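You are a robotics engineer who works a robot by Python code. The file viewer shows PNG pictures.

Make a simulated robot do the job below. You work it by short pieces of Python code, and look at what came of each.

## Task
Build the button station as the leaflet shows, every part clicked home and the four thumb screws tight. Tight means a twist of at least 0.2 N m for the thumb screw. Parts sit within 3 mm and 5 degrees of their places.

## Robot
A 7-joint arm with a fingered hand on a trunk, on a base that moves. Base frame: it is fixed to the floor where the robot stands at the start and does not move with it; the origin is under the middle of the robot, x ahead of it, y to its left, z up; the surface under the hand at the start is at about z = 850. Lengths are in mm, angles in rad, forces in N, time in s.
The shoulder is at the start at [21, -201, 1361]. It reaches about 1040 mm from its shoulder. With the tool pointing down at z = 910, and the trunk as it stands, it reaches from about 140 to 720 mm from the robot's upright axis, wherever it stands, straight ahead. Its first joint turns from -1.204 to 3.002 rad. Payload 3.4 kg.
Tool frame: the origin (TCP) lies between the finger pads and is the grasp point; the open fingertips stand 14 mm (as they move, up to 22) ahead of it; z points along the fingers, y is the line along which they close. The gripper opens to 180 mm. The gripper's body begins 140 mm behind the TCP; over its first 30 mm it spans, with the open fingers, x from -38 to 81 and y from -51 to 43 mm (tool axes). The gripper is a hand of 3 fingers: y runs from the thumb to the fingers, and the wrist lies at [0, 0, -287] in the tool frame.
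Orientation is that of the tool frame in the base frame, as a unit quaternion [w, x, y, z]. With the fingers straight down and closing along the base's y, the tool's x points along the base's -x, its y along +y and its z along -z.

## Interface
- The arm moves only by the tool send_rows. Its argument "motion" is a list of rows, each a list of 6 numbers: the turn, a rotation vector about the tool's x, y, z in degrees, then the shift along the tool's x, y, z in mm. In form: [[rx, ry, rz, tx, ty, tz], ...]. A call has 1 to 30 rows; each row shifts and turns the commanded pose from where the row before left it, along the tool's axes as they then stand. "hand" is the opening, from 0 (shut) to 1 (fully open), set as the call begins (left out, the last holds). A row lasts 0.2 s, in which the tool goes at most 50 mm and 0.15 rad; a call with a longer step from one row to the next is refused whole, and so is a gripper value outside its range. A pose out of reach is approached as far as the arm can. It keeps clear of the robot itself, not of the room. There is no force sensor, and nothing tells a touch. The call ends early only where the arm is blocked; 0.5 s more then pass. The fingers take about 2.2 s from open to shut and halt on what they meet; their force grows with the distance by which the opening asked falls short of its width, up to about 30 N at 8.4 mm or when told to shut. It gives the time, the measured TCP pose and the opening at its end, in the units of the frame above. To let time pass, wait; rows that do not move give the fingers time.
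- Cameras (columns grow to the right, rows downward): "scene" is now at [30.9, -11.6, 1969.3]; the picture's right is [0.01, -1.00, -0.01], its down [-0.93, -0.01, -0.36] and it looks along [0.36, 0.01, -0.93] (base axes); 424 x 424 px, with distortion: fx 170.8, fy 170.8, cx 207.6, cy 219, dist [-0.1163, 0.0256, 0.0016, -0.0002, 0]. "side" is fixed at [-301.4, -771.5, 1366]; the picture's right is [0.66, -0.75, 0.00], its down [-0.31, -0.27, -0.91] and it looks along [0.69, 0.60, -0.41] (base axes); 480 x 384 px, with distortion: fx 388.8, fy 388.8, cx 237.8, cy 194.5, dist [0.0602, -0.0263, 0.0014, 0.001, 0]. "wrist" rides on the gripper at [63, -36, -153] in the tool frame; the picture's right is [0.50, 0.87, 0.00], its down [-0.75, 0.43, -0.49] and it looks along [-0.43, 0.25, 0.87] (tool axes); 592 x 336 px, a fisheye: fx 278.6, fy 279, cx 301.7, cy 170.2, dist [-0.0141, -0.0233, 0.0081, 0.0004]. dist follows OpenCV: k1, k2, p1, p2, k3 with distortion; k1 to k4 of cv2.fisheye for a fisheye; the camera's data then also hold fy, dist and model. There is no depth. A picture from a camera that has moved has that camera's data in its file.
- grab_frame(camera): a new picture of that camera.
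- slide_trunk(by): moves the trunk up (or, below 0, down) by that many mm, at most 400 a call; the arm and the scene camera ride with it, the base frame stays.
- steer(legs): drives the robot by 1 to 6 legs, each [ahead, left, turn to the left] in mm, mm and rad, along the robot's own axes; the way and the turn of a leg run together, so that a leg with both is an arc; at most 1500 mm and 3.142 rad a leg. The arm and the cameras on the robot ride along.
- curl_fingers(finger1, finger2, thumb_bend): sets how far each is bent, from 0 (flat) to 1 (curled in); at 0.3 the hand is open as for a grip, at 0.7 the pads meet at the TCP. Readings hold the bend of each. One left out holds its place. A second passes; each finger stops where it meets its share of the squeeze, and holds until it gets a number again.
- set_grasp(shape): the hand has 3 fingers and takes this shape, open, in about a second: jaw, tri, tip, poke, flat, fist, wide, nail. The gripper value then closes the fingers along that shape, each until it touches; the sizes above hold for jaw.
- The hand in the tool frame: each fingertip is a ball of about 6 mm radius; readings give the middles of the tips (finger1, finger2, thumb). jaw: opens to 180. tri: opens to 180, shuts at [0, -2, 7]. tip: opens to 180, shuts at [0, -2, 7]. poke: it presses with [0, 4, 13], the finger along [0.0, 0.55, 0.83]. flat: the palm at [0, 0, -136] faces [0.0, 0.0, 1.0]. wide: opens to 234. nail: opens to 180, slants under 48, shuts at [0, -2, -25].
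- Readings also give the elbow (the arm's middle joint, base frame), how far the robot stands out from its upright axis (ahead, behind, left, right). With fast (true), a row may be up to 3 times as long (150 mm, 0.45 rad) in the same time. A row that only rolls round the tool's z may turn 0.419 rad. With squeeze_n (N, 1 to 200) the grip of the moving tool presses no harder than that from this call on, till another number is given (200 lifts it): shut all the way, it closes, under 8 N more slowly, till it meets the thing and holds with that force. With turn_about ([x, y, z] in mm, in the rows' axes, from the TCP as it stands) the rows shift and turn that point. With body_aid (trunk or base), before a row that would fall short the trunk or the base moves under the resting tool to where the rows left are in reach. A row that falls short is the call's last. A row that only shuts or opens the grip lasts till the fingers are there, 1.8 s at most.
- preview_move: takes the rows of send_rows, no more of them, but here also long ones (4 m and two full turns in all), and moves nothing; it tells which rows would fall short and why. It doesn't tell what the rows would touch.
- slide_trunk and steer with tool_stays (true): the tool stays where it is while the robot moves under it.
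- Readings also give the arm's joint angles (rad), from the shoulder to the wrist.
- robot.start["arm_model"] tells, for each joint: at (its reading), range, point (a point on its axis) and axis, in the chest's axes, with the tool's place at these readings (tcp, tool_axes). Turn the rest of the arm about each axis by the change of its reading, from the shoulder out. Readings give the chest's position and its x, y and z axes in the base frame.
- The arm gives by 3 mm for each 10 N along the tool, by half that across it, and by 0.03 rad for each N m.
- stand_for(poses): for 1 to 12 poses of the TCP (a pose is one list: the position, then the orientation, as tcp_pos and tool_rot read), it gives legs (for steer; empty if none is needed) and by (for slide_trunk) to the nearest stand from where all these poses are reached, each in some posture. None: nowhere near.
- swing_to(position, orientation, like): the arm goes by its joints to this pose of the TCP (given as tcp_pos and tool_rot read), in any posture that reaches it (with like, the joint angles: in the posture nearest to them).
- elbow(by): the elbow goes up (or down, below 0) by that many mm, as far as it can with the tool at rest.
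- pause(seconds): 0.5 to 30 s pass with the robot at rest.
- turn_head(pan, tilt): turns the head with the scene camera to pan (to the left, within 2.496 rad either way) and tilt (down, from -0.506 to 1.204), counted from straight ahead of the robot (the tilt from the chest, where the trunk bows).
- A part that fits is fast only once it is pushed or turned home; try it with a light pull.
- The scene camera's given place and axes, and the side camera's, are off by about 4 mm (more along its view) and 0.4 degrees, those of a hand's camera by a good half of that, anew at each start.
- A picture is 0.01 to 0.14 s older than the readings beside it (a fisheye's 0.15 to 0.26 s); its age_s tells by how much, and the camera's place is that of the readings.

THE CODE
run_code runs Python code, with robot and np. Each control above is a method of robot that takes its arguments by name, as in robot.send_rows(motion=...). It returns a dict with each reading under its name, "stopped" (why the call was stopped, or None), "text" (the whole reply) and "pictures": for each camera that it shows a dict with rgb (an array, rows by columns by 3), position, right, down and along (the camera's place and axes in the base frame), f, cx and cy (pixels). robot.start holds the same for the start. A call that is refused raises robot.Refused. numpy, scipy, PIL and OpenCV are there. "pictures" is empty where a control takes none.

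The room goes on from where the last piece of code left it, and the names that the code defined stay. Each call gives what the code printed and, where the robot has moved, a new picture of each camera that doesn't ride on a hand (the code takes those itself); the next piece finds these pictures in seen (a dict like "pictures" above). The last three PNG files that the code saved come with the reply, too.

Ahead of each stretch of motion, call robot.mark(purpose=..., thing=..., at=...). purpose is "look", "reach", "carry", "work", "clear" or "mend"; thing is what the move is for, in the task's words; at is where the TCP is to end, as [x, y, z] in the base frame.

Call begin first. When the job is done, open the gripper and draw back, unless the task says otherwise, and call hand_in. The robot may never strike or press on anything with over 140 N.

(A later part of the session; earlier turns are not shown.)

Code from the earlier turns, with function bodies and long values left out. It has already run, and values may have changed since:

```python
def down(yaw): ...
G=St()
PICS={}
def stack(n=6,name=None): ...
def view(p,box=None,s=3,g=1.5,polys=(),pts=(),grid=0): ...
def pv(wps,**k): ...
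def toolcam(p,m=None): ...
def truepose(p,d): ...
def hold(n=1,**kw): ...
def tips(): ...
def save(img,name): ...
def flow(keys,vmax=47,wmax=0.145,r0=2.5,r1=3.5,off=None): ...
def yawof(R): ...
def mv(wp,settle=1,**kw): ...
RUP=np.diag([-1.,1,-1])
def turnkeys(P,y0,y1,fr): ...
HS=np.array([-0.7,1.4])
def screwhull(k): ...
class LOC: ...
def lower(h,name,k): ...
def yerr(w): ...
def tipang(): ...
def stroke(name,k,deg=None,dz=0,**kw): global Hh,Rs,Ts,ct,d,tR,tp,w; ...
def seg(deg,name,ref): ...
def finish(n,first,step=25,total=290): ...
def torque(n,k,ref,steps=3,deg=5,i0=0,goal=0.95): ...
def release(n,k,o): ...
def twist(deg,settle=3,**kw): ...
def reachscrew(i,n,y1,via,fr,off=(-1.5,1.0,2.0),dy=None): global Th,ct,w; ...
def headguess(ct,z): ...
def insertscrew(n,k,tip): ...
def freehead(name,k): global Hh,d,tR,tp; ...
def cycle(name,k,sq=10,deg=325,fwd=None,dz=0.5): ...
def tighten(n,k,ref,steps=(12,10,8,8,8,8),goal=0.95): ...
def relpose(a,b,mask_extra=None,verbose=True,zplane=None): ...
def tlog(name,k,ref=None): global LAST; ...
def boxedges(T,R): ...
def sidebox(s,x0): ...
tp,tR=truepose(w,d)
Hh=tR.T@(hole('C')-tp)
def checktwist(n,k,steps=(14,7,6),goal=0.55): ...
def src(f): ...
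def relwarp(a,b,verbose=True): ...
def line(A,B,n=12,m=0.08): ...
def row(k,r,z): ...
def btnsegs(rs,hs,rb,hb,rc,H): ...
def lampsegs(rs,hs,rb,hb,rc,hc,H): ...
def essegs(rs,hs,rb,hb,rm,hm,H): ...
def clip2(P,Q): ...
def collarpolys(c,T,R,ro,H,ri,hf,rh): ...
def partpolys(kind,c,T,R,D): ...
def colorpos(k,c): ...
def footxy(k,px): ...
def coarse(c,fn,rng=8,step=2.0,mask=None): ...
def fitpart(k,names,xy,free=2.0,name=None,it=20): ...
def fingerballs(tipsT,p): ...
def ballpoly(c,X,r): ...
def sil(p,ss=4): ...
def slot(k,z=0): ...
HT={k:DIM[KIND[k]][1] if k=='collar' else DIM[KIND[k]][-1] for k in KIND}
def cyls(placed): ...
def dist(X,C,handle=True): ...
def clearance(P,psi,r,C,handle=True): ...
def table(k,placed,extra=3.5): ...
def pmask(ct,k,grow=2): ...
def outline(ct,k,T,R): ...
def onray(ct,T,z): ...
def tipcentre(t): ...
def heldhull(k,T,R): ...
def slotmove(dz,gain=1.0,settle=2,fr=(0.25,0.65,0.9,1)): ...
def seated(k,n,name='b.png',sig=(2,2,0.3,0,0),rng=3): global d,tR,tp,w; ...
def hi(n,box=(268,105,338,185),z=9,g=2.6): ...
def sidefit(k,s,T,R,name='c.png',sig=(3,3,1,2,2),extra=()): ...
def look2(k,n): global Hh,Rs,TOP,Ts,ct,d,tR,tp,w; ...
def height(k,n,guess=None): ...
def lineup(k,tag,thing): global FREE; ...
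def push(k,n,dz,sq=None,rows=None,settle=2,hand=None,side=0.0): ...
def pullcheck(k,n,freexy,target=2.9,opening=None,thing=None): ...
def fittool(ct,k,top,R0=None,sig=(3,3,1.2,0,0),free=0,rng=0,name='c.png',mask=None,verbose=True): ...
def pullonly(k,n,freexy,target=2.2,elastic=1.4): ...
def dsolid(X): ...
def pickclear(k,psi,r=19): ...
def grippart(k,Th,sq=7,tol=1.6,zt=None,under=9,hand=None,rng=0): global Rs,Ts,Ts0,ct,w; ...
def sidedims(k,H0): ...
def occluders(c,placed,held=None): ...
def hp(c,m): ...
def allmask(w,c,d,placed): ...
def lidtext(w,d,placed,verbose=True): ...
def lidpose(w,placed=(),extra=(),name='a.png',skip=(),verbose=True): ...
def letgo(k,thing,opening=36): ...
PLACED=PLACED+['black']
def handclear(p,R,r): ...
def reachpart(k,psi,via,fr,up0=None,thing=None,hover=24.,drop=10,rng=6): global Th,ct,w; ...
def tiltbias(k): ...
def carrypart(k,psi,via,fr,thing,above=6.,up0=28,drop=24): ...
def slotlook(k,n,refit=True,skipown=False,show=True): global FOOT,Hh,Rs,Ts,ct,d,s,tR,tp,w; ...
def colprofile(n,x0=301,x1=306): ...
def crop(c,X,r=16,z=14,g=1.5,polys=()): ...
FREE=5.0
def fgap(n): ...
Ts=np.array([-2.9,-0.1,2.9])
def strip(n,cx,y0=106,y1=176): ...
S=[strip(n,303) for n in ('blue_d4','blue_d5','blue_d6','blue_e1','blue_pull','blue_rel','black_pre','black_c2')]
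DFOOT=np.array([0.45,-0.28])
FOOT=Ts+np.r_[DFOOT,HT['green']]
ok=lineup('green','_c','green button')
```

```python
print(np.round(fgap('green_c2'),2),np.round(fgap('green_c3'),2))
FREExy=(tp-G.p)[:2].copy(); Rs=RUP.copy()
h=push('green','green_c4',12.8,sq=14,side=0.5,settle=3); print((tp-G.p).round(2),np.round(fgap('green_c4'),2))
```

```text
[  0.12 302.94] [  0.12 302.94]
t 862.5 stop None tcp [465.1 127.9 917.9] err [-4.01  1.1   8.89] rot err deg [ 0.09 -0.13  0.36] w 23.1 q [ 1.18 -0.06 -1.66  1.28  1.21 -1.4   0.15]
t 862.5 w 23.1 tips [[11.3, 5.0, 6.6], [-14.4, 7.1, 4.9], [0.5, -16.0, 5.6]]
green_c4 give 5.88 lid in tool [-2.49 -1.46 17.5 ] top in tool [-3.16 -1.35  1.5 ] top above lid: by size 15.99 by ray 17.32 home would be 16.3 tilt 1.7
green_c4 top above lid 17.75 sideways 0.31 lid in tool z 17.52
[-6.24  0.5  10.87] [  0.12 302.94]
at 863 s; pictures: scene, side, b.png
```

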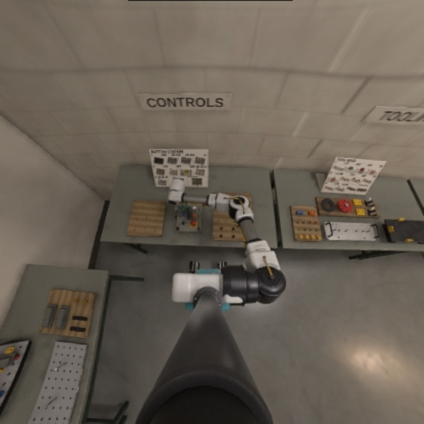

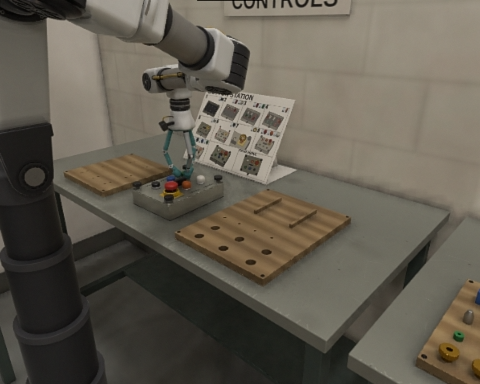

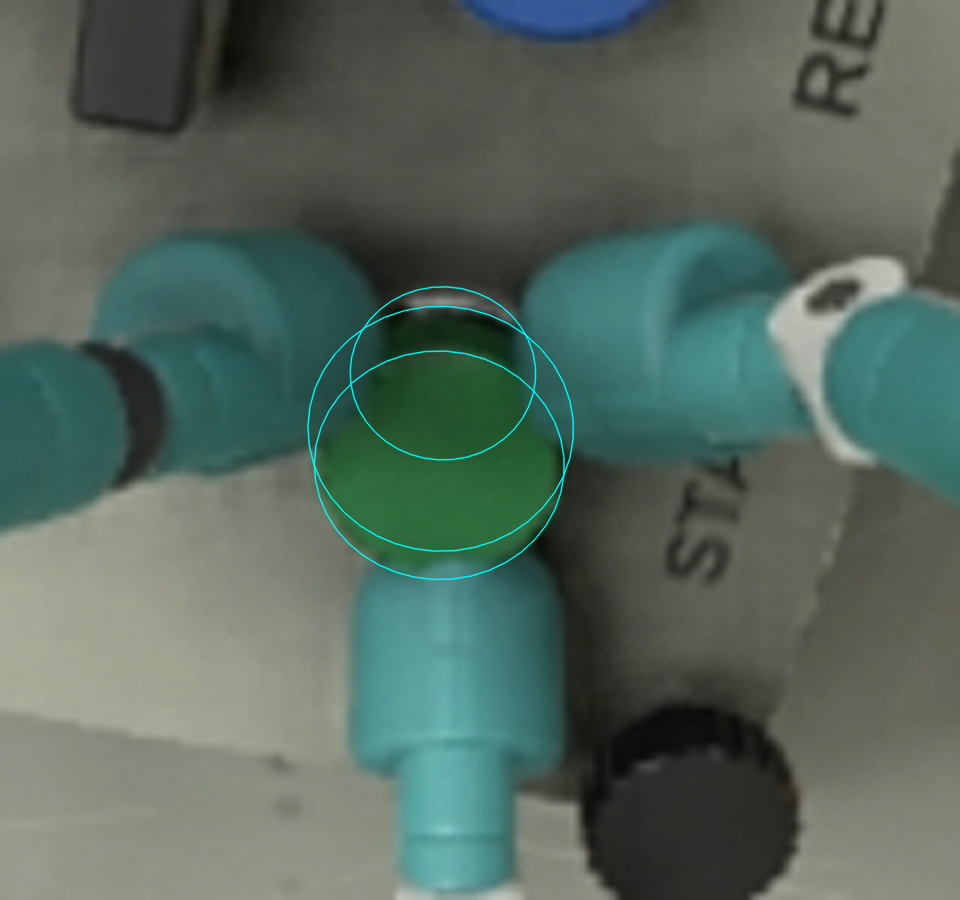

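```python
h=pullonly('green','green',FREExy,target=2.7,elastic=0.9)
relpose('green_c4','green_pull')
```

```text
offset now [-6.24  0.5  10.87] side shift [0.07 0.62 0.  ]
t 864.0 stop None tcp [465.7 129.  919.6] err [-3.49  1.59  1.52] rot err deg [0.17 0.32 0.13] w 22.8 q [ 1.2  -0.06 -1.67  1.29  1.23 -1.4   0.16]
t 864.0 w 22.8 tips [[11.0, 5.8, 5.7], [-14.4, 7.1, 4.9], [0.5, -16.0, 5.6]]
green_pull give -2.1 lid in tool [-2.66 -1.22 18.58] top in tool [-2.64 -1.68  1.23] top above lid: by size 17.34 by ray 16.87 home would be 16.3 tilt 3.6
green_pull top above lid 18.21 sideways 0.32 lid in tool z 18.58
offset [-6.41 -0.29  2.9 ]
green_c4 -> green_pull lid 67 [-0.12 -0.13  1.14 -0.07  0.34 -0.06] sd yaw 0.012
green_c4 -> green_pull fixed 102 [-0.1  -0.21  0.96 -0.11  0.34 -0.05] sd yaw 0.01
at 864 s; pictures: scene, side, b.png
```

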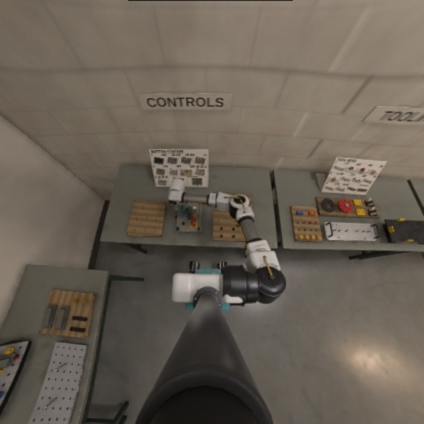

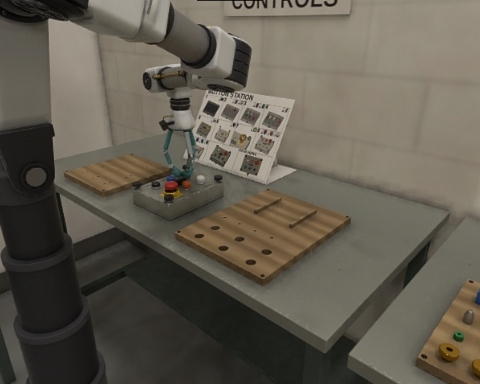

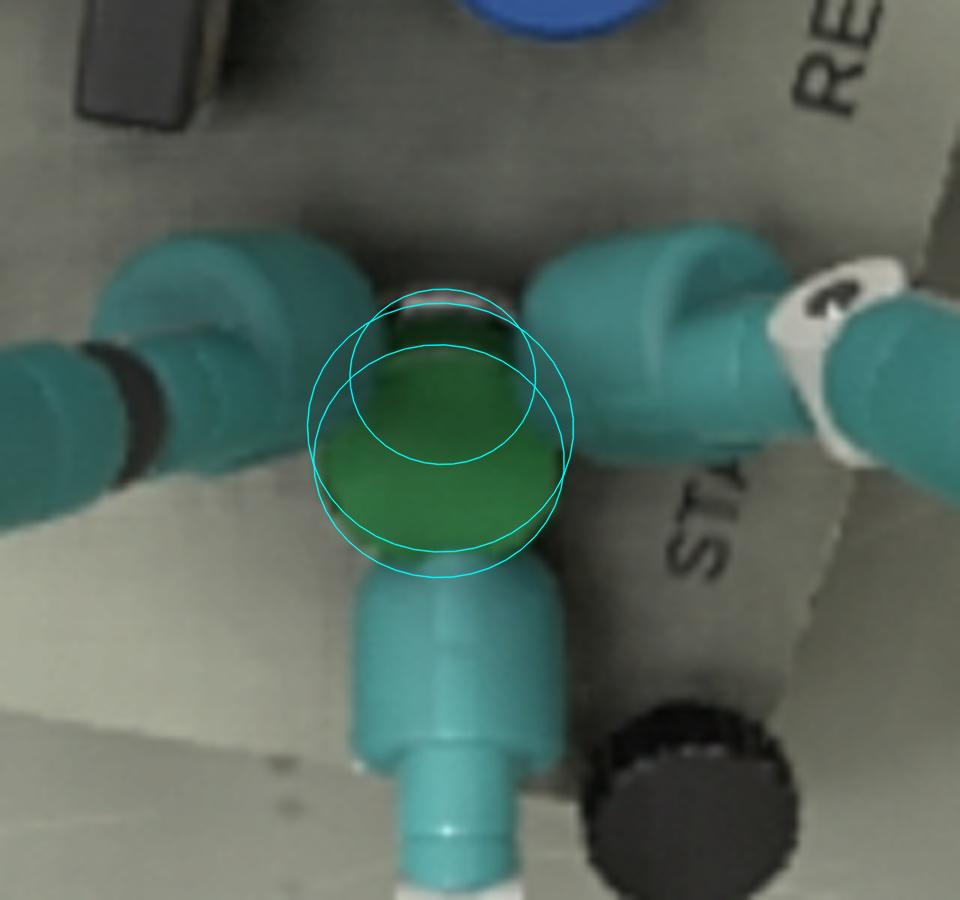

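```python
letgo('green','green button',35)
if 'green' not in PLACED: PLACED.append('green')
ct=toolcam(PICS['green_rel']); save(view(ct,(170,0,430,240),s=5,g=1.8),'a.png')
for n in ('green_c1','green_c2','green_rel'):
    print('blue in',n); height('blue',n,16.5)
```

```text
t 865.4 stop None tcp [466.8 128.5 920.9] err [-2.39  1.09  2.82] rot err deg [0.15 0.21 0.13] w 34.5 q [ 1.2  -0.06 -1.67  1.29  1.23 -1.4   0.16]
green_rel top above lid 17.64 sideways 0.2 lid in tool z 20.92
green_pull -> green_rel lid 67 [ 0.4   0.02  2.51  0.18 -0.17  0.02] sd yaw 0.014
green_pull -> green_rel fixed 89 [ 0.46  0.15  2.33  0.07 -0.1   0.03] sd yaw 0.012
blue in green_c1
green_c1 top above lid 17.2 sideways -0.13 lid in tool z 35.91
blue in green_c2
green_c2 top above lid 16.78 sideways 0.06 lid in tool z 31.56
blue in green_rel
green_rel top above lid 17.55 sideways 0.14 lid in tool z 20.95
at 865 s; pictures: scene, side, a.png
```

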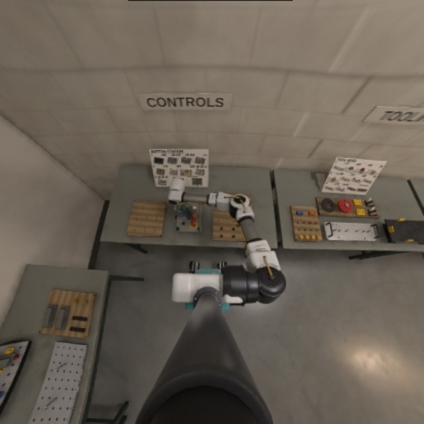

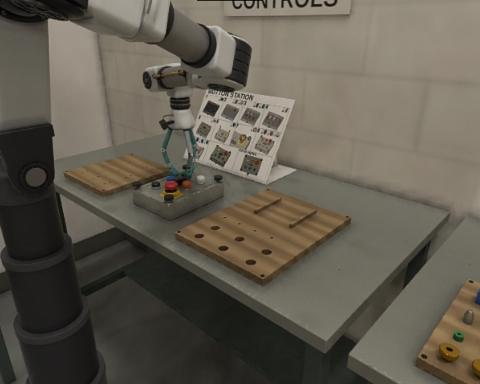

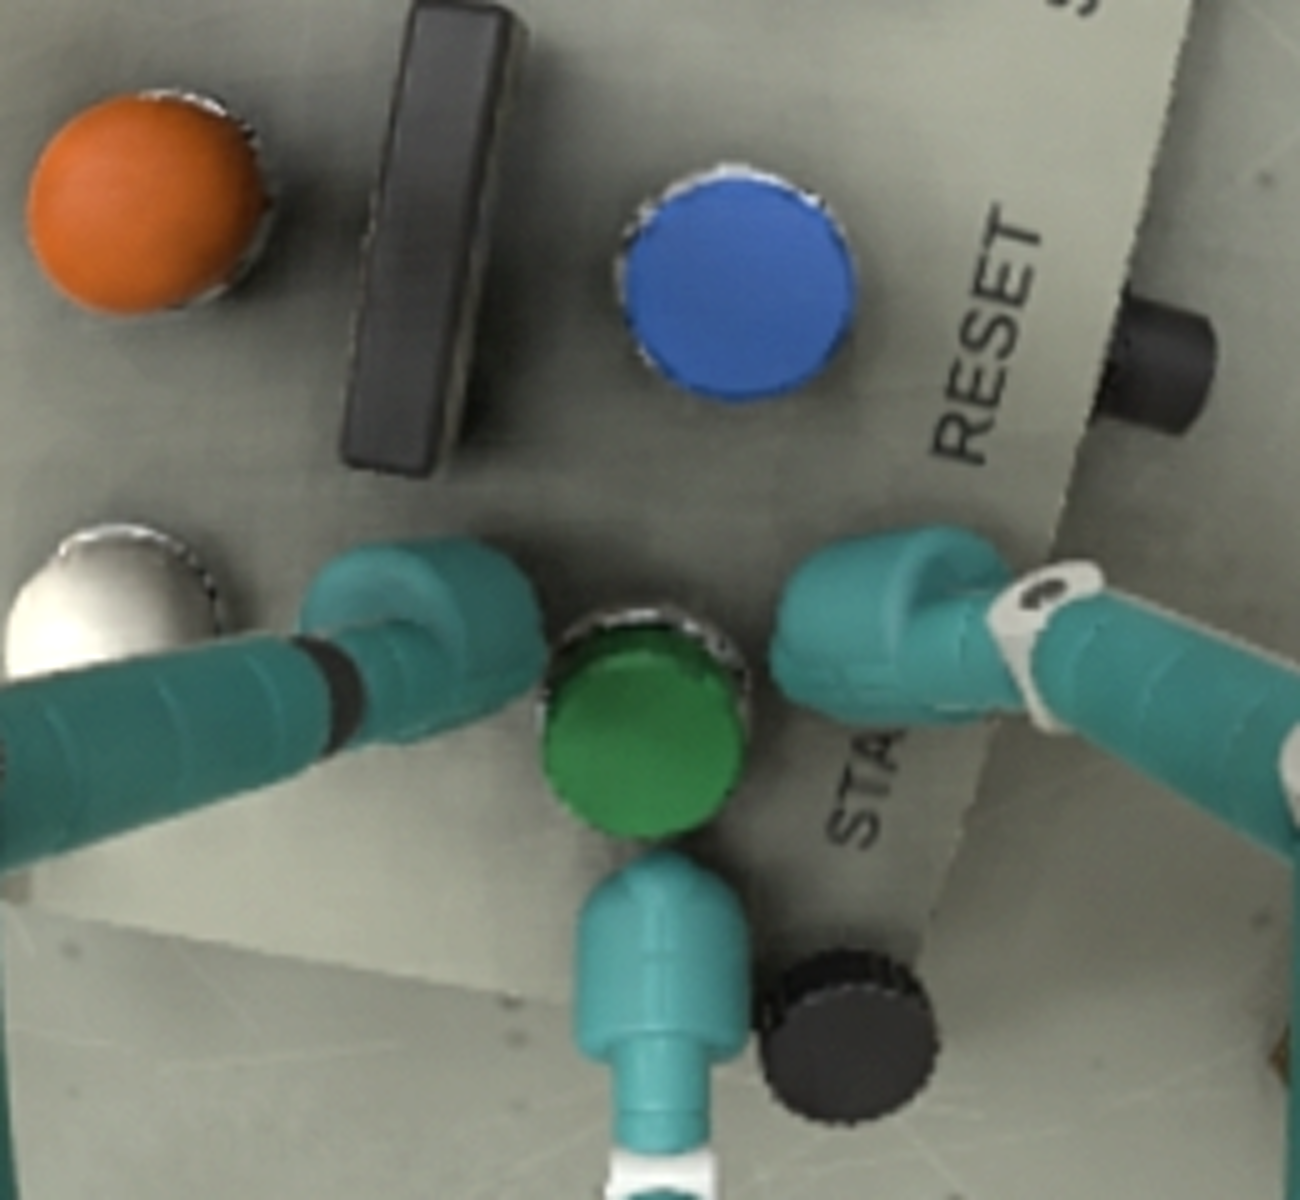

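```python
PL=[j for j in PLACED if j!='blue']
for ps in (-75,-68,-60,-52,-45,-38,-30):
    Ps=slot('blue',16.5)-down(ps)@np.r_[HS,2.4]
    print(ps,[round(clearance(Ps,ps,r,cyls(PL)),1) for r in (17,13)])
for n in ('blue_pre','blue_grip','green_pre','green_grip','black_pre','black_grip'):
    ct_=toolcam(PICS[n]); k_=n.split('_')[0]
    T,R=fittool(ct_,k_,np.r_[HS,2.2],rng=4,sig=(3,3,1.2,0,0),name=None)
```

```text
-75 [np.float64(-4.6), np.float64(-1.8)]
-68 [np.float64(-1.8), np.float64(0.6)]
-60 [np.float64(1.8), np.float64(3.7)]
-52 [np.float64(-1.5), np.float64(0.8)]
-45 [np.float64(-4.8), np.float64(-2.1)]
-38 [np.float64(-7.6), np.float64(-4.6)]
-30 [np.float64(-9.7), np.float64(-7.1)]
blue top in tool [0.01 1.76 1.61] axis [ 0.  0. -1.] dims 
blue top in tool [-1.3   1.68  1.31] axis [ 0.  0. -1.] dims 
green top in tool [-0.45  1.95  3.09] axis [ 0.  0. -1.] dims 
green top in tool [-2.91  0.13  2.17] axis [ 0.  0. -1.] dims 
black top in tool [2.98 1.35 0.99] axis [ 0.  0. -1.] dims 
black top in tool [-0.26  1.71  0.73] axis [ 0.  0. -1.] dims
at 865 s; pictures: none, as the robot has not moved
```

```python
PLACED.remove('blue')
k='blue'; psi=-60; R1=down(psi); zt=3.0; OFFB=np.array([-5.6,-0.1,4.9])
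top=slot('blue',16.6); p1=top-R1@np.r_[HS,zt+22]-OFFB
y0=yawof(G.R)
keys=[G.p,G.p+[0,0,22],(G.p+p1)/2+[0,0,0],p1]; keys[2][2]=p1[2]+7
wp=flow(turnkeys(keys,y0,psi,(0,0,0.55,1)),vmax=30,wmax=0.147,r0=2.5,r1=3.5)
PLACED.append('blue'); print([round(float(handclear(p+OFFB,R,17))) for p,R in wp]); PLACED.remove('blue')
print(np.array([np.r_[p-G.p,yawof(R)] for p,R in wp]).round(1)); t=pv(wp,v=50,w=0.15)
```

```text
[2, 15, 13, 13, 15, 14, 13, 12, 11]
[[  0.    0.    5.6 -19. ]
 [ -0.1  -0.   22.4 -19.1]
 [ -9.4  -0.5  26.2 -26.5]
 [-19.4  -1.   27.5 -34.4]
 [-30.1  -1.6  28.  -42.3]
 [-41.5  -2.1  26.5 -49.9]
 [-50.5  -2.6  24.  -55.5]
 [-56.2  -2.9  21.8 -58.9]
 [-58.1  -3.   21.  -60. ]]
9 every row is in reach
fingertips at the last pose, as now bent (base frame): [[409.0, 149.0, 935.0], [429.0, 113.0, 935.0], [388.0, 113.0, 935.0]]
at 865 s; pictures: scene, side
```

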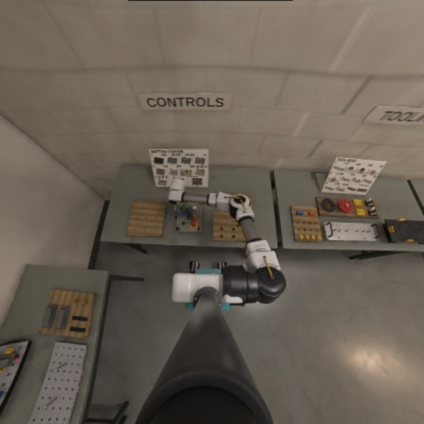

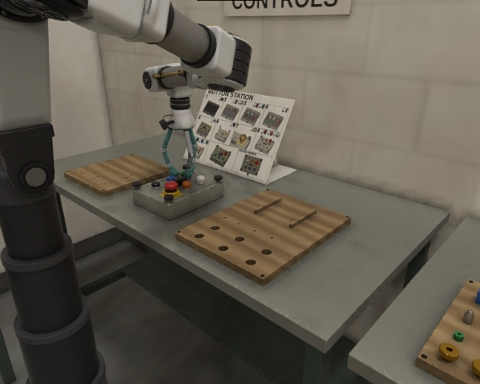

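```python
robot.mark(purpose='mend',thing='blue button',at=[round(float(a)) for a in slot('blue',19.5)])
mv(wp,settle=3); tips()
w=stack(6,'blue_f0'); ct=toolcam(w); LOC.off=OFFB.copy()
d=lidpose(w,PLACED+['blue'],name='a.png'); tp,tR=truepose(w,d); Hh=tR.T@(slot('blue')-tp); print('pic-cmd',(tp-G.p).round(2),'hole in tool',Hh.round(2))
for kk in ('blue','black','green'): print(kk,end=' '); height(kk,'blue_f0',16.8)
save(view(ct,(170,0,430,240),s=5,g=1.8),'b.png')
```

```text
t 867.9 stop None tcp [408.1 124.6 942.8] err [-3.   0.2  3.7] rot err deg [-0.3   0.17 -0.  ] w 34.5 q [ 1.13  0.02 -1.6   1.55  1.13 -1.53  1.03]
t 867.9 w 34.5 tips [[19.4, 12.2, 7.0], [-20.1, 11.4, 7.0], [0.3, -24.4, 7.1]]
text fit n 4035 corr 0.96
pic-cmd [-5.95 -0.41  4.98] hole in tool [-0.42  1.95 41.68]
blue blue_f0 top above lid 17.29 sideways 0.11 lid in tool z 41.68
black blue_f0 top above lid 20.64 sideways 0.05 lid in tool z 41.66
green blue_f0 top above lid 16.44 sideways -0.38 lid in tool z 41.7
at 868 s; pictures: scene, side, a.png, b.png
```

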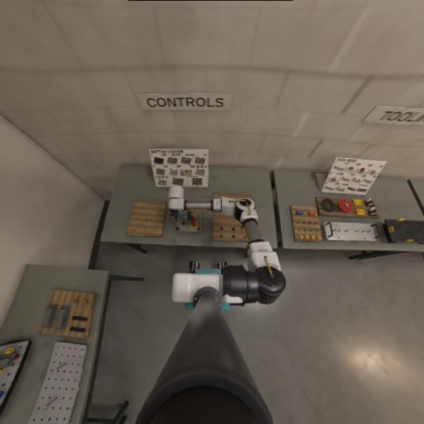

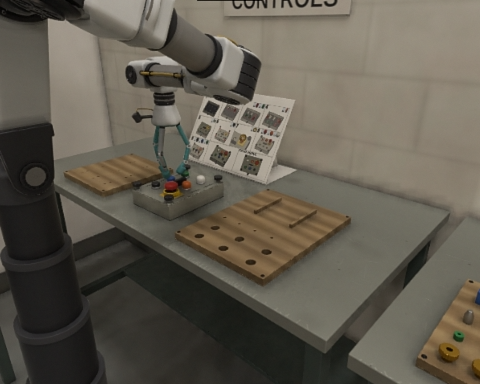

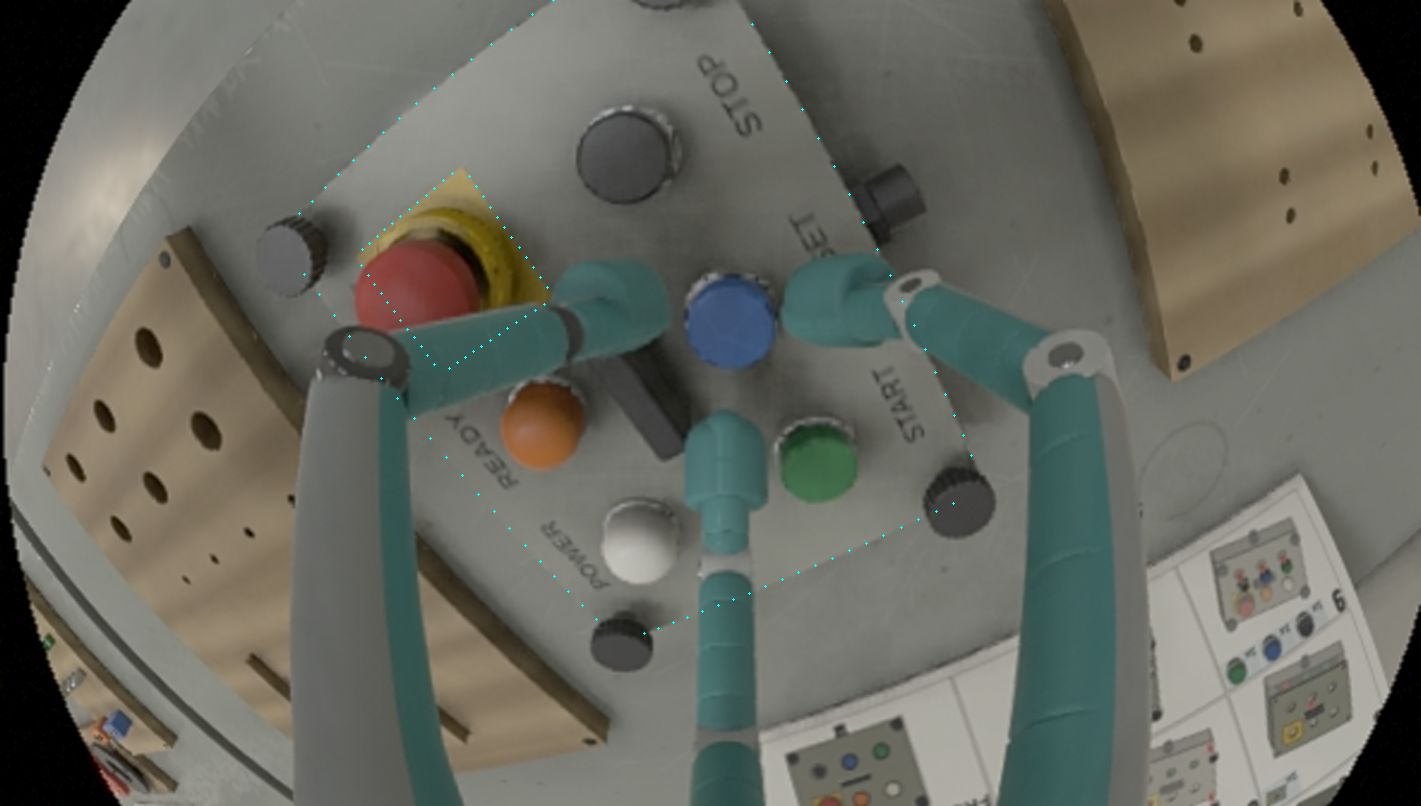

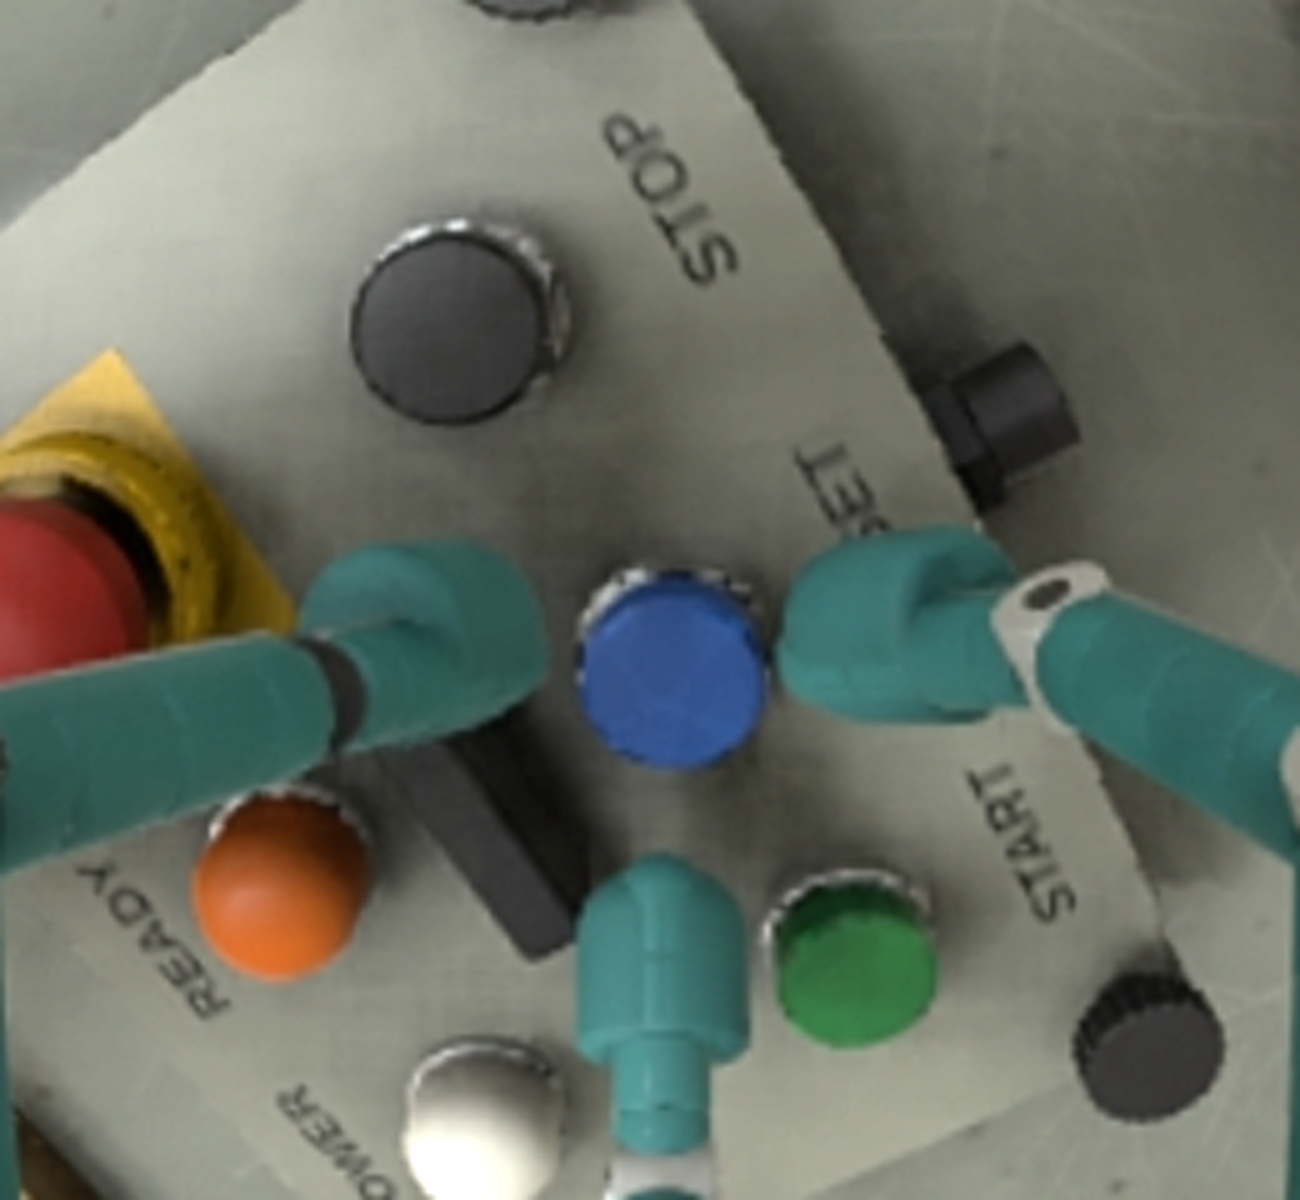

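```python
zt=3.0; tgt=np.array([-1.0,1.0])
dl=G.R@np.r_[Hh[:2]-tgt,Hh[2]-16.7-zt]; p1=G.p+dl; print(dl.round(2))
wp=flow([(G.p.copy(),G.R.copy()),(np.r_[p1[:2],G.p[2]+0.35*dl[2]],G.R.copy()),(p1,G.R.copy())],vmax=10,r0=1.5,r1=2.5); mv(wp,settle=2,hand=31.4/180); tips()
w=stack(6,'blue_f1'); ct=toolcam(w)
d=lidpose(w,PLACED+['blue'],name=None); tp,tR=truepose(w,d); Hh=tR.T@(slot('blue')-tp); FREEV=tp-G.p; print('pic-cmd',FREEV.round(2),'hole in tool',Hh.round(2))
height('blue','blue_f1',16.8)
save(view(ct,(225,75,385,225),s=6,g=1.8),'b.png')
```

```text
[  0.53   0.97 -21.98]
t 869.4 stop None tcp [408.9 126.4 920. ] err [-2.73  1.02  2.88] rot err deg [-0.2   0.11  0.1 ] w 31.0 q [ 1.11  0.   -1.62  1.51  1.11 -1.5   1.01]
t 869.4 w 31.0 tips [[20.0, 10.9, 7.1], [-19.2, 10.9, 7.7], [0.1, -21.6, 6.7]]
text fit n 3675 corr 0.95
pic-cmd [-5.68  0.34  5.82] hole in tool [-1.59  0.36 20.55]
blue_f1 top above lid 17.31 sideways -0.09 lid in tool z 20.55
at 869 s; pictures: scene, side, b.png
```

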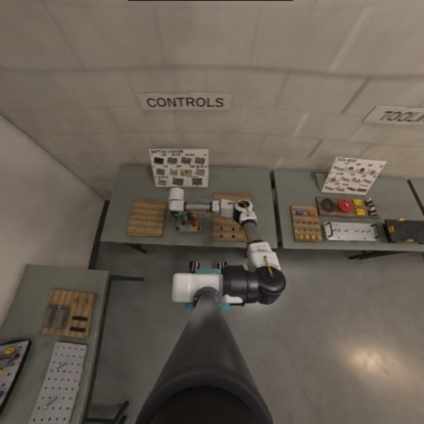

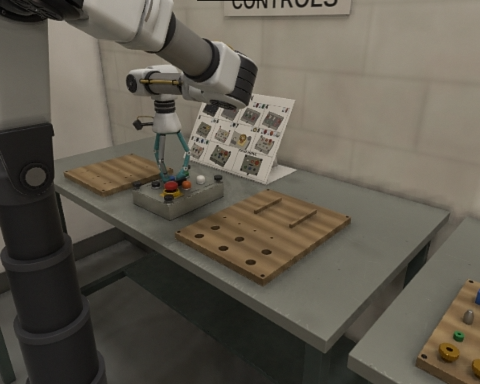

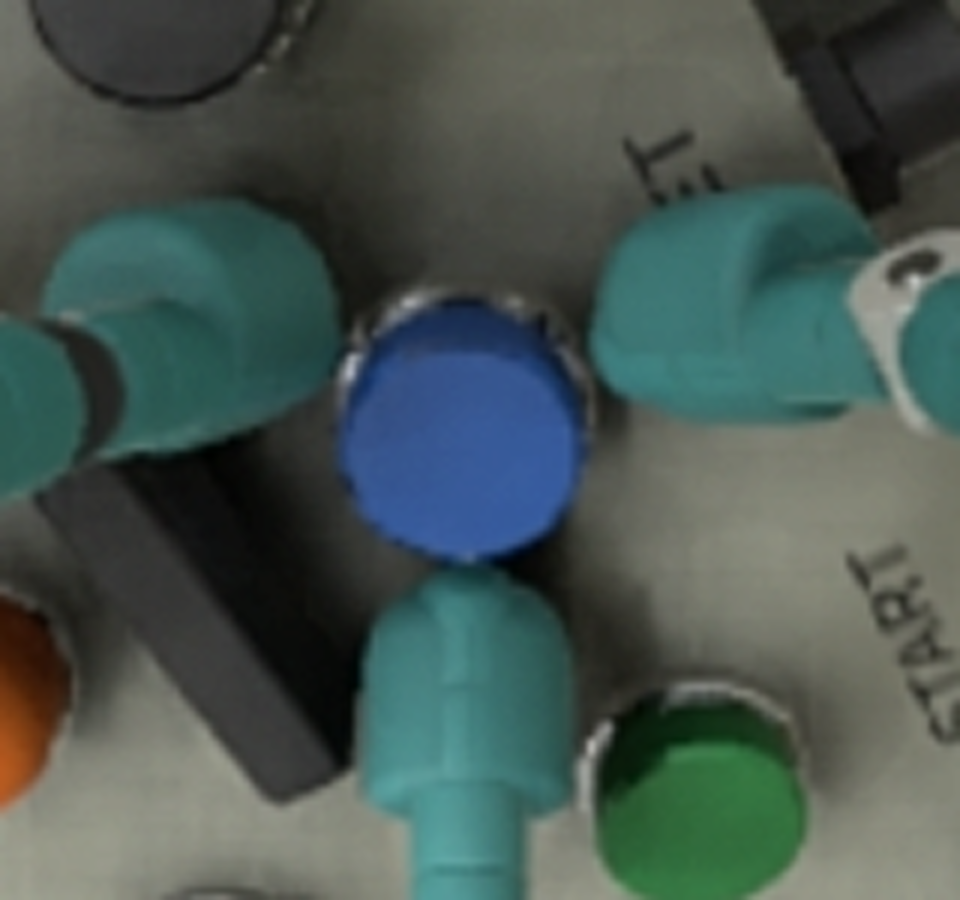

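```python
hold(1,hand=16.8/180,squeeze_n=12); tips()
FREE=FREEV[2]; Ts=np.r_[Hh[:2],3.6]; Rs=RUP.copy()
look2('blue','blue_f2'); height('blue','blue_f2',17); print((tp-G.p).round(2)); relpose('blue_f1','blue_f2'); print(np.round(fgap('blue_f2'),2))
```

```text
t 870.2 w 24.2 tips [[14.9, 8.4, 6.7], [-15.2, 9.2, 7.4], [-0.4, -16.5, 5.9]]
blue_f2 give -0.64 lid in tool [-1.6   0.36 19.91] top in tool [-2.52  0.82  4.15] top above lid: by size 15.76 by ray 17.91 home would be 16.3 tilt 0.8
blue_f2 top above lid 17.77 sideways -0.02 lid in tool z 19.89
[-5.64  0.33  5.18]
blue_f1 -> blue_f2 lid 131 [-0.02 -0.02 -0.7   0.05  0.01  0.03] sd yaw 0.009
blue_f1 -> blue_f2 fixed 112 [-0.06 -0.03 -0.95  0.01 -0.02  0.01] sd yaw 0.007
[ 31.3  301.34]
at 870 s; pictures: scene, side, b.png
```

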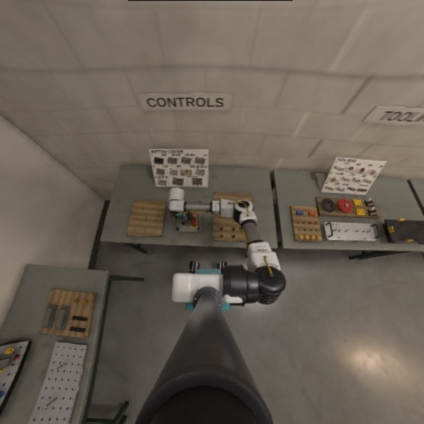

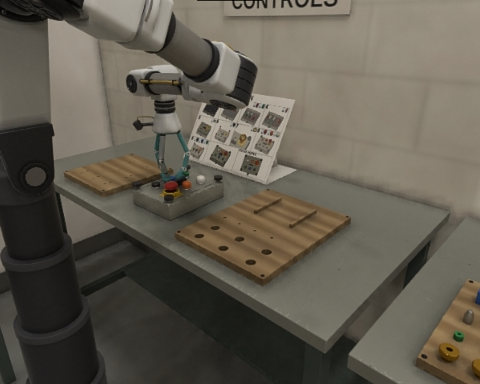

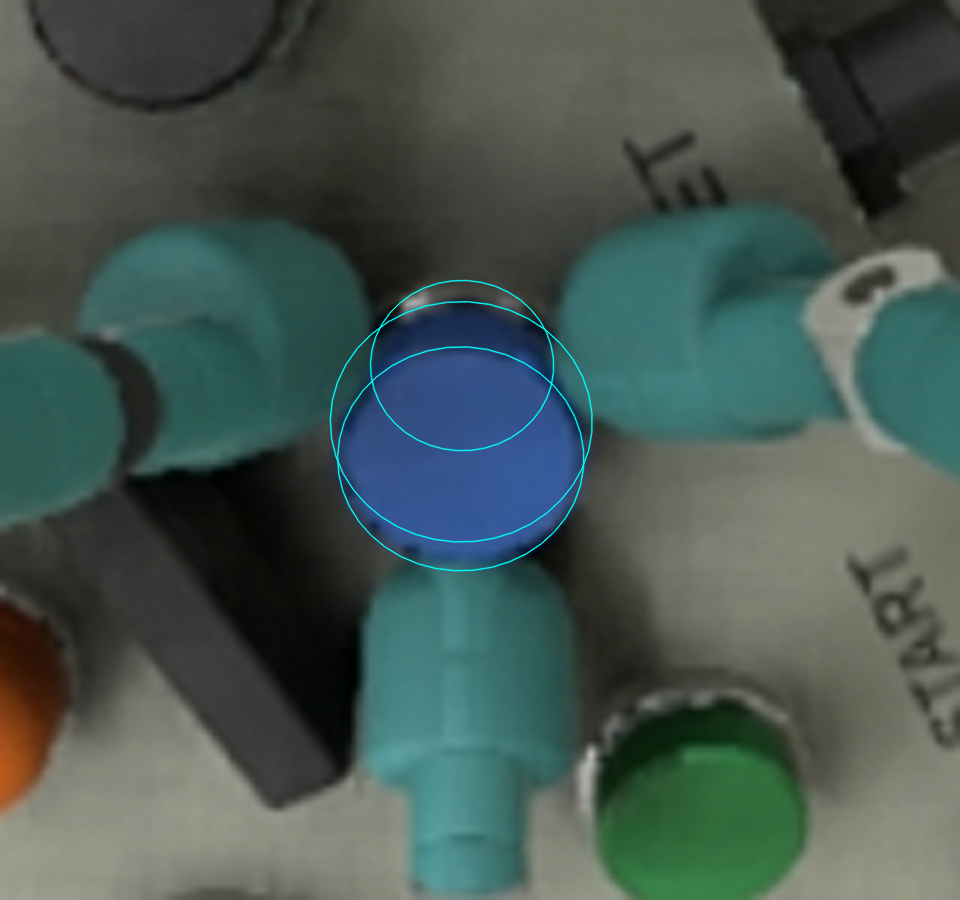

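```python
robot.mark(purpose='work',thing='blue button',at=[round(float(a)) for a in slot('blue',20)])
p0=G.p.copy(); mv([(p0+[0,0,2.9*f],G.R.copy()) for f in (0.4,0.8,1)],settle=4); tips()
look2('blue','blue_f3'); height('blue','blue_f3',17.5); print((tp-G.p).round(2)); relpose('blue_f2','blue_f3'); print(np.round(fgap('blue_f3'),2))
```

```text
t 871.7 stop None tcp [410.9 126.6 920.9] err [-0.73  1.22  0.88] rot err deg [-0.2   0.11  0.1 ] w 24.5 q [ 1.11  0.   -1.62  1.51  1.11 -1.5   1.01]
t 871.7 w 24.5 tips [[14.9, 8.4, 6.7], [-15.2, 9.2, 7.4], [-0.4, -16.5, 5.9]]
blue_f3 give -3.52 lid in tool [-1.23 -0.09 19.93] top in tool [-1.84  0.27  3.54] top above lid: by size 16.39 by ray 17.89 home would be 16.3 tilt 0.7
blue_f3 top above lid 18.02 sideways -0.16 lid in tool z 19.93
[-5.04  0.24  2.3 ]
blue_f2 -> blue_f3 lid 134 [ 0.56 -0.06  0.01 -0.02  0.06 -0.02] sd yaw 0.009
blue_f2 -> blue_f3 fixed 106 [ 0.6  -0.04  0.02 -0.02  0.09 -0.03] sd yaw 0.006
[ 27.72 301.62]
at 872 s; pictures: scene, side, b.png
```

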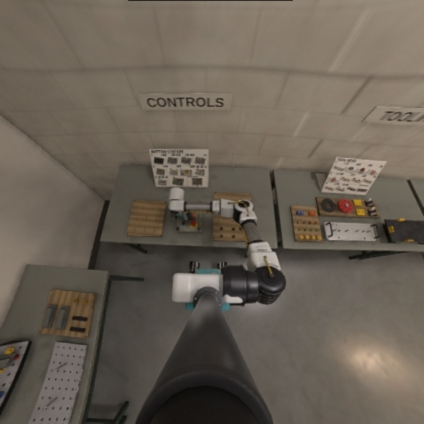

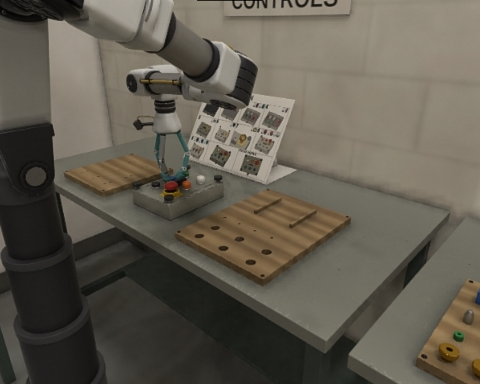

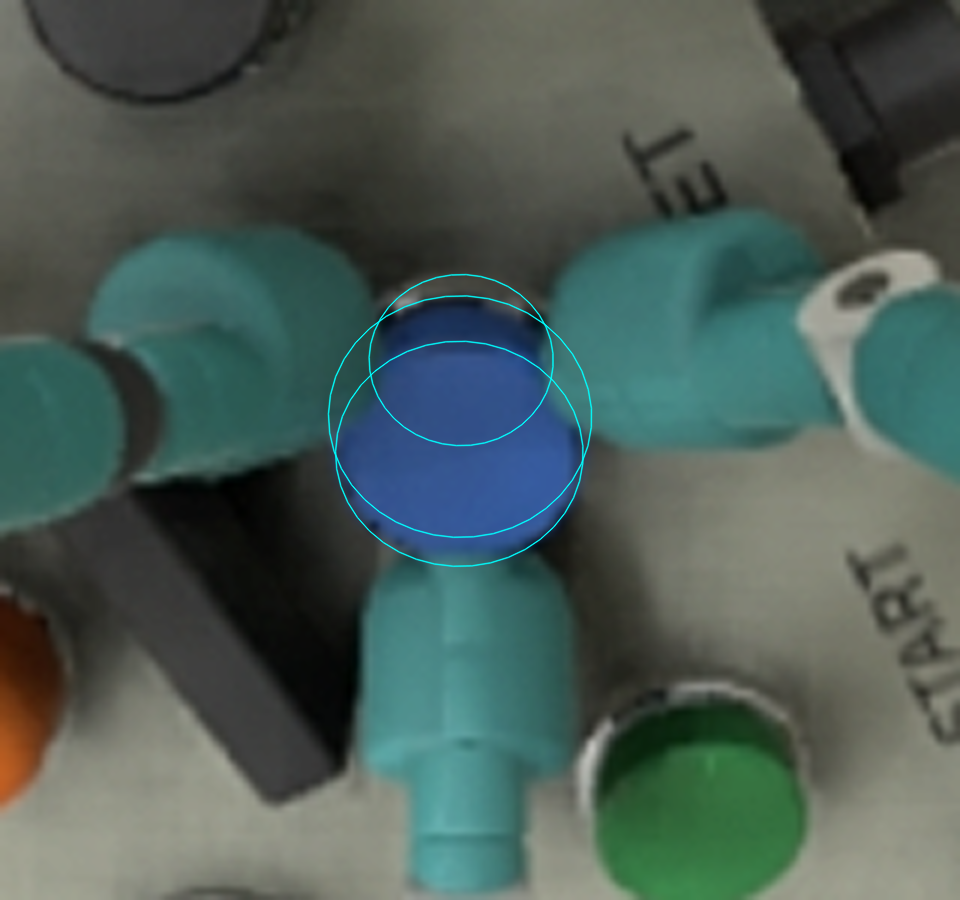

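```python
robot.mark(purpose='mend',thing='blue button',at=[round(float(a)) for a in slot('blue',38)])
p0=G.p.copy(); mv([(p0+[0,0,3.4*f],G.R.copy()) for f in (0.4,0.8,1)],settle=3,squeeze_n=15); tips()
look2('blue','blue_f4'); height('blue','blue_f4',Hh[2]-3); print((tp-G.p).round(2)); relpose('blue_f3','blue_f4'); print(np.round(fgap('blue_f4'),2))
```

```text
t 873.0 stop None tcp [409.7 126.8 922.1] err [-1.93  1.42 -1.32] rot err deg [-0.08  0.31 -0.  ] w 22.8 q [ 1.11  0.01 -1.62  1.51  1.11 -1.5   1.01]
t 873.0 w 22.8 tips [[14.9, 8.4, 6.7], [-13.8, 8.5, 6.9], [-0.2, -15.9, 5.9]]
blue_f4 give -5.0 lid in tool [-0.97 -0.01 21.84] top in tool [-1.37  0.1   2.51] top above lid: by size 19.33 by ray 20.18 home would be 16.3 tilt 0.6
blue_f4 top above lid 20.37 sideways 0.01 lid in tool z 21.84
[-4.97 -0.06  0.82]
blue_f3 -> blue_f4 lid 124 [ 0.09 -0.3   2.06  0.08  0.18  0.  ] sd yaw 0.011
blue_f3 -> blue_f4 fixed 96 [ 0.03 -0.39  2.12  0.14  0.09 -0.01] sd yaw 0.007
[ 27.37 301.9 ]
at 873 s; pictures: scene, side, b.png
```

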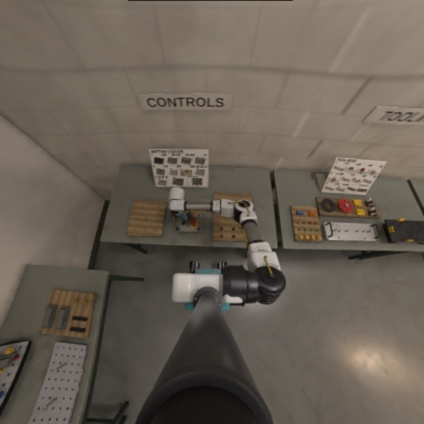

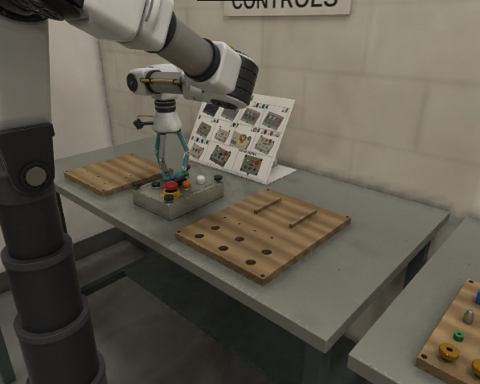

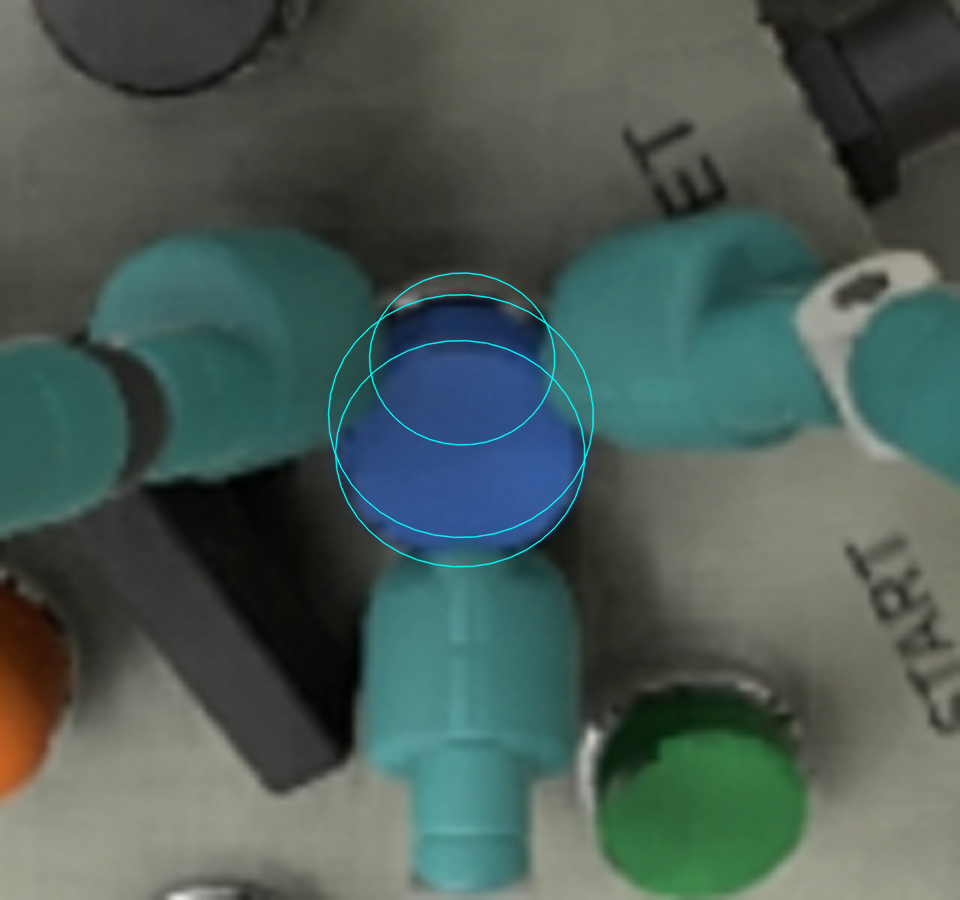

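```python
p0=G.p.copy(); mv([(p0+[0,0,3.5*f],G.R.copy()) for f in (0.4,0.8,1)],settle=3); tips()
look2('blue','blue_f5'); height('blue','blue_f5',Hh[2]-2.5); print((tp-G.p).round(2)); relpose('blue_f4','blue_f5'); print(np.round(fgap('blue_f5'),2))
```

```text
t 874.4 stop None tcp [410.1 125.9 929.7] err [-1.53  0.52  2.78] rot err deg [ 0.02  0.26 -0.  ] w 23.5 q [ 1.12  0.01 -1.61  1.52  1.12 -1.51  1.02]
t 874.4 w 23.5 tips [[14.9, 8.4, 6.7], [-13.8, 8.5, 6.9], [-0.3, -16.9, 5.2]]
blue_f5 give -1.05 lid in tool [-0.99  0.29 29.29] top in tool [-1.62  0.35  2.36] top above lid: by size 26.93 by ray 28.15 home would be 16.3 tilt 1.5
blue_f5 top above lid 28.74 sideways 0.19 lid in tool z 29.28
[-5.26 -0.21  4.77]
blue_f4 -> blue_f5 lid 133 [-0.22 -0.17  7.61  0.04 -0.01  0.01] sd yaw 0.013
blue_f4 -> blue_f5 fixed 100 [-0.45 -0.27  7.57  0.08 -0.22  0.04] sd yaw 0.009
[ 27.35 301.83]
at 874 s; pictures: scene, side, b.png
```

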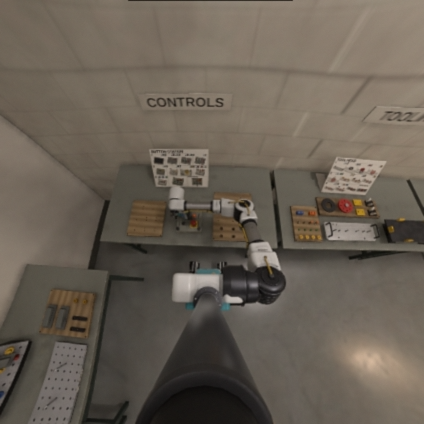

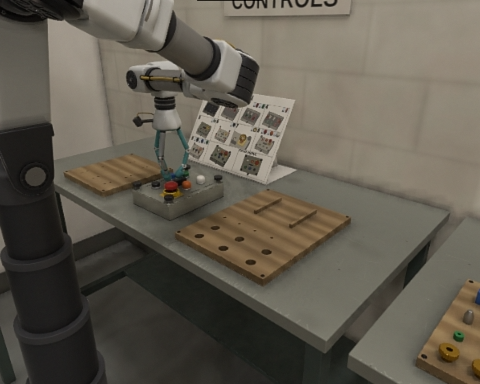

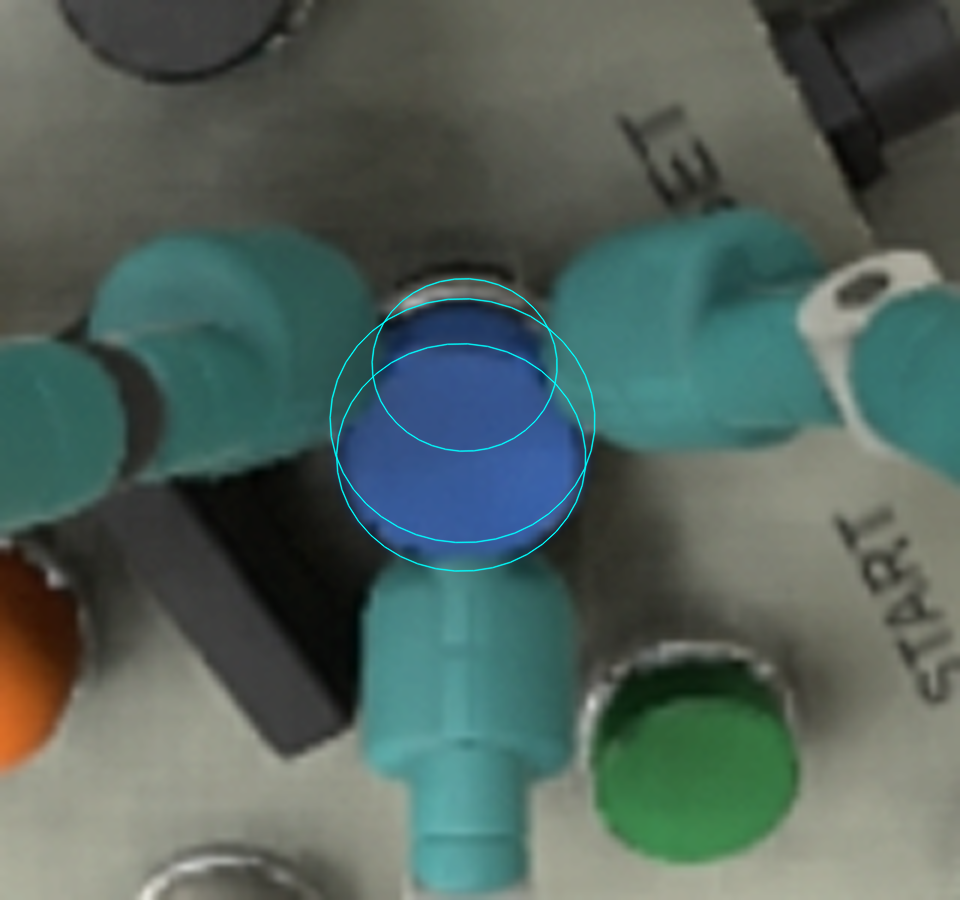

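```python
p0=G.p.copy(); AIM=np.array([-1.05,0.1])
mv([(p0+[0,0,z],G.R.copy()) for z in (3,9,14,15.5,14,9,4.5,2.2)],settle=3); tips()
look2('blue','blue_g1'); print((tp-G.p).round(2),'err',(Hh[:2]-AIM).round(2)); relpose('blue_f5','blue_g1'); print(np.round(fgap('blue_g1'),2))
S=[strip(n,302) for n in ('blue_f1','blue_f2','blue_f3','blue_f4','blue_f5','blue_g1','blue_d3')]
save(np.hstack(S),'a.png')
```

```text
t 876.7 stop None tcp [407.9 126.  932.7] err [-3.73  0.62  3.58] rot err deg [-0.04  0.16 -0.  ] w 23.9 q [ 1.11  0.01 -1.6   1.52  1.12 -1.52  1.02]
t 876.7 w 23.9 tips [[14.3, 7.3, 6.4], [-15.2, 7.1, 7.3], [-0.3, -16.9, 5.2]]
blue_g1 give -1.25 lid in tool [-1.63  0.78 31.29] top in tool [-1.65 -0.25  1.74] top above lid: by size 29.54 by ray 28.51 home would be 16.3 tilt 1.4
[-5.93  0.16  4.56] err [-0.58  0.68]
blue_f5 -> blue_g1 lid 125 [-0.69  0.4   1.92 -0.15  0.08 -0.02] sd yaw 0.01
blue_f5 -> blue_g1 fixed 105 [-0.81  0.33  1.99 -0.11  0.04 -0.01] sd yaw 0.008
[ 28.19 300.89]
at 877 s; pictures: scene, side, b.png, a.png
```

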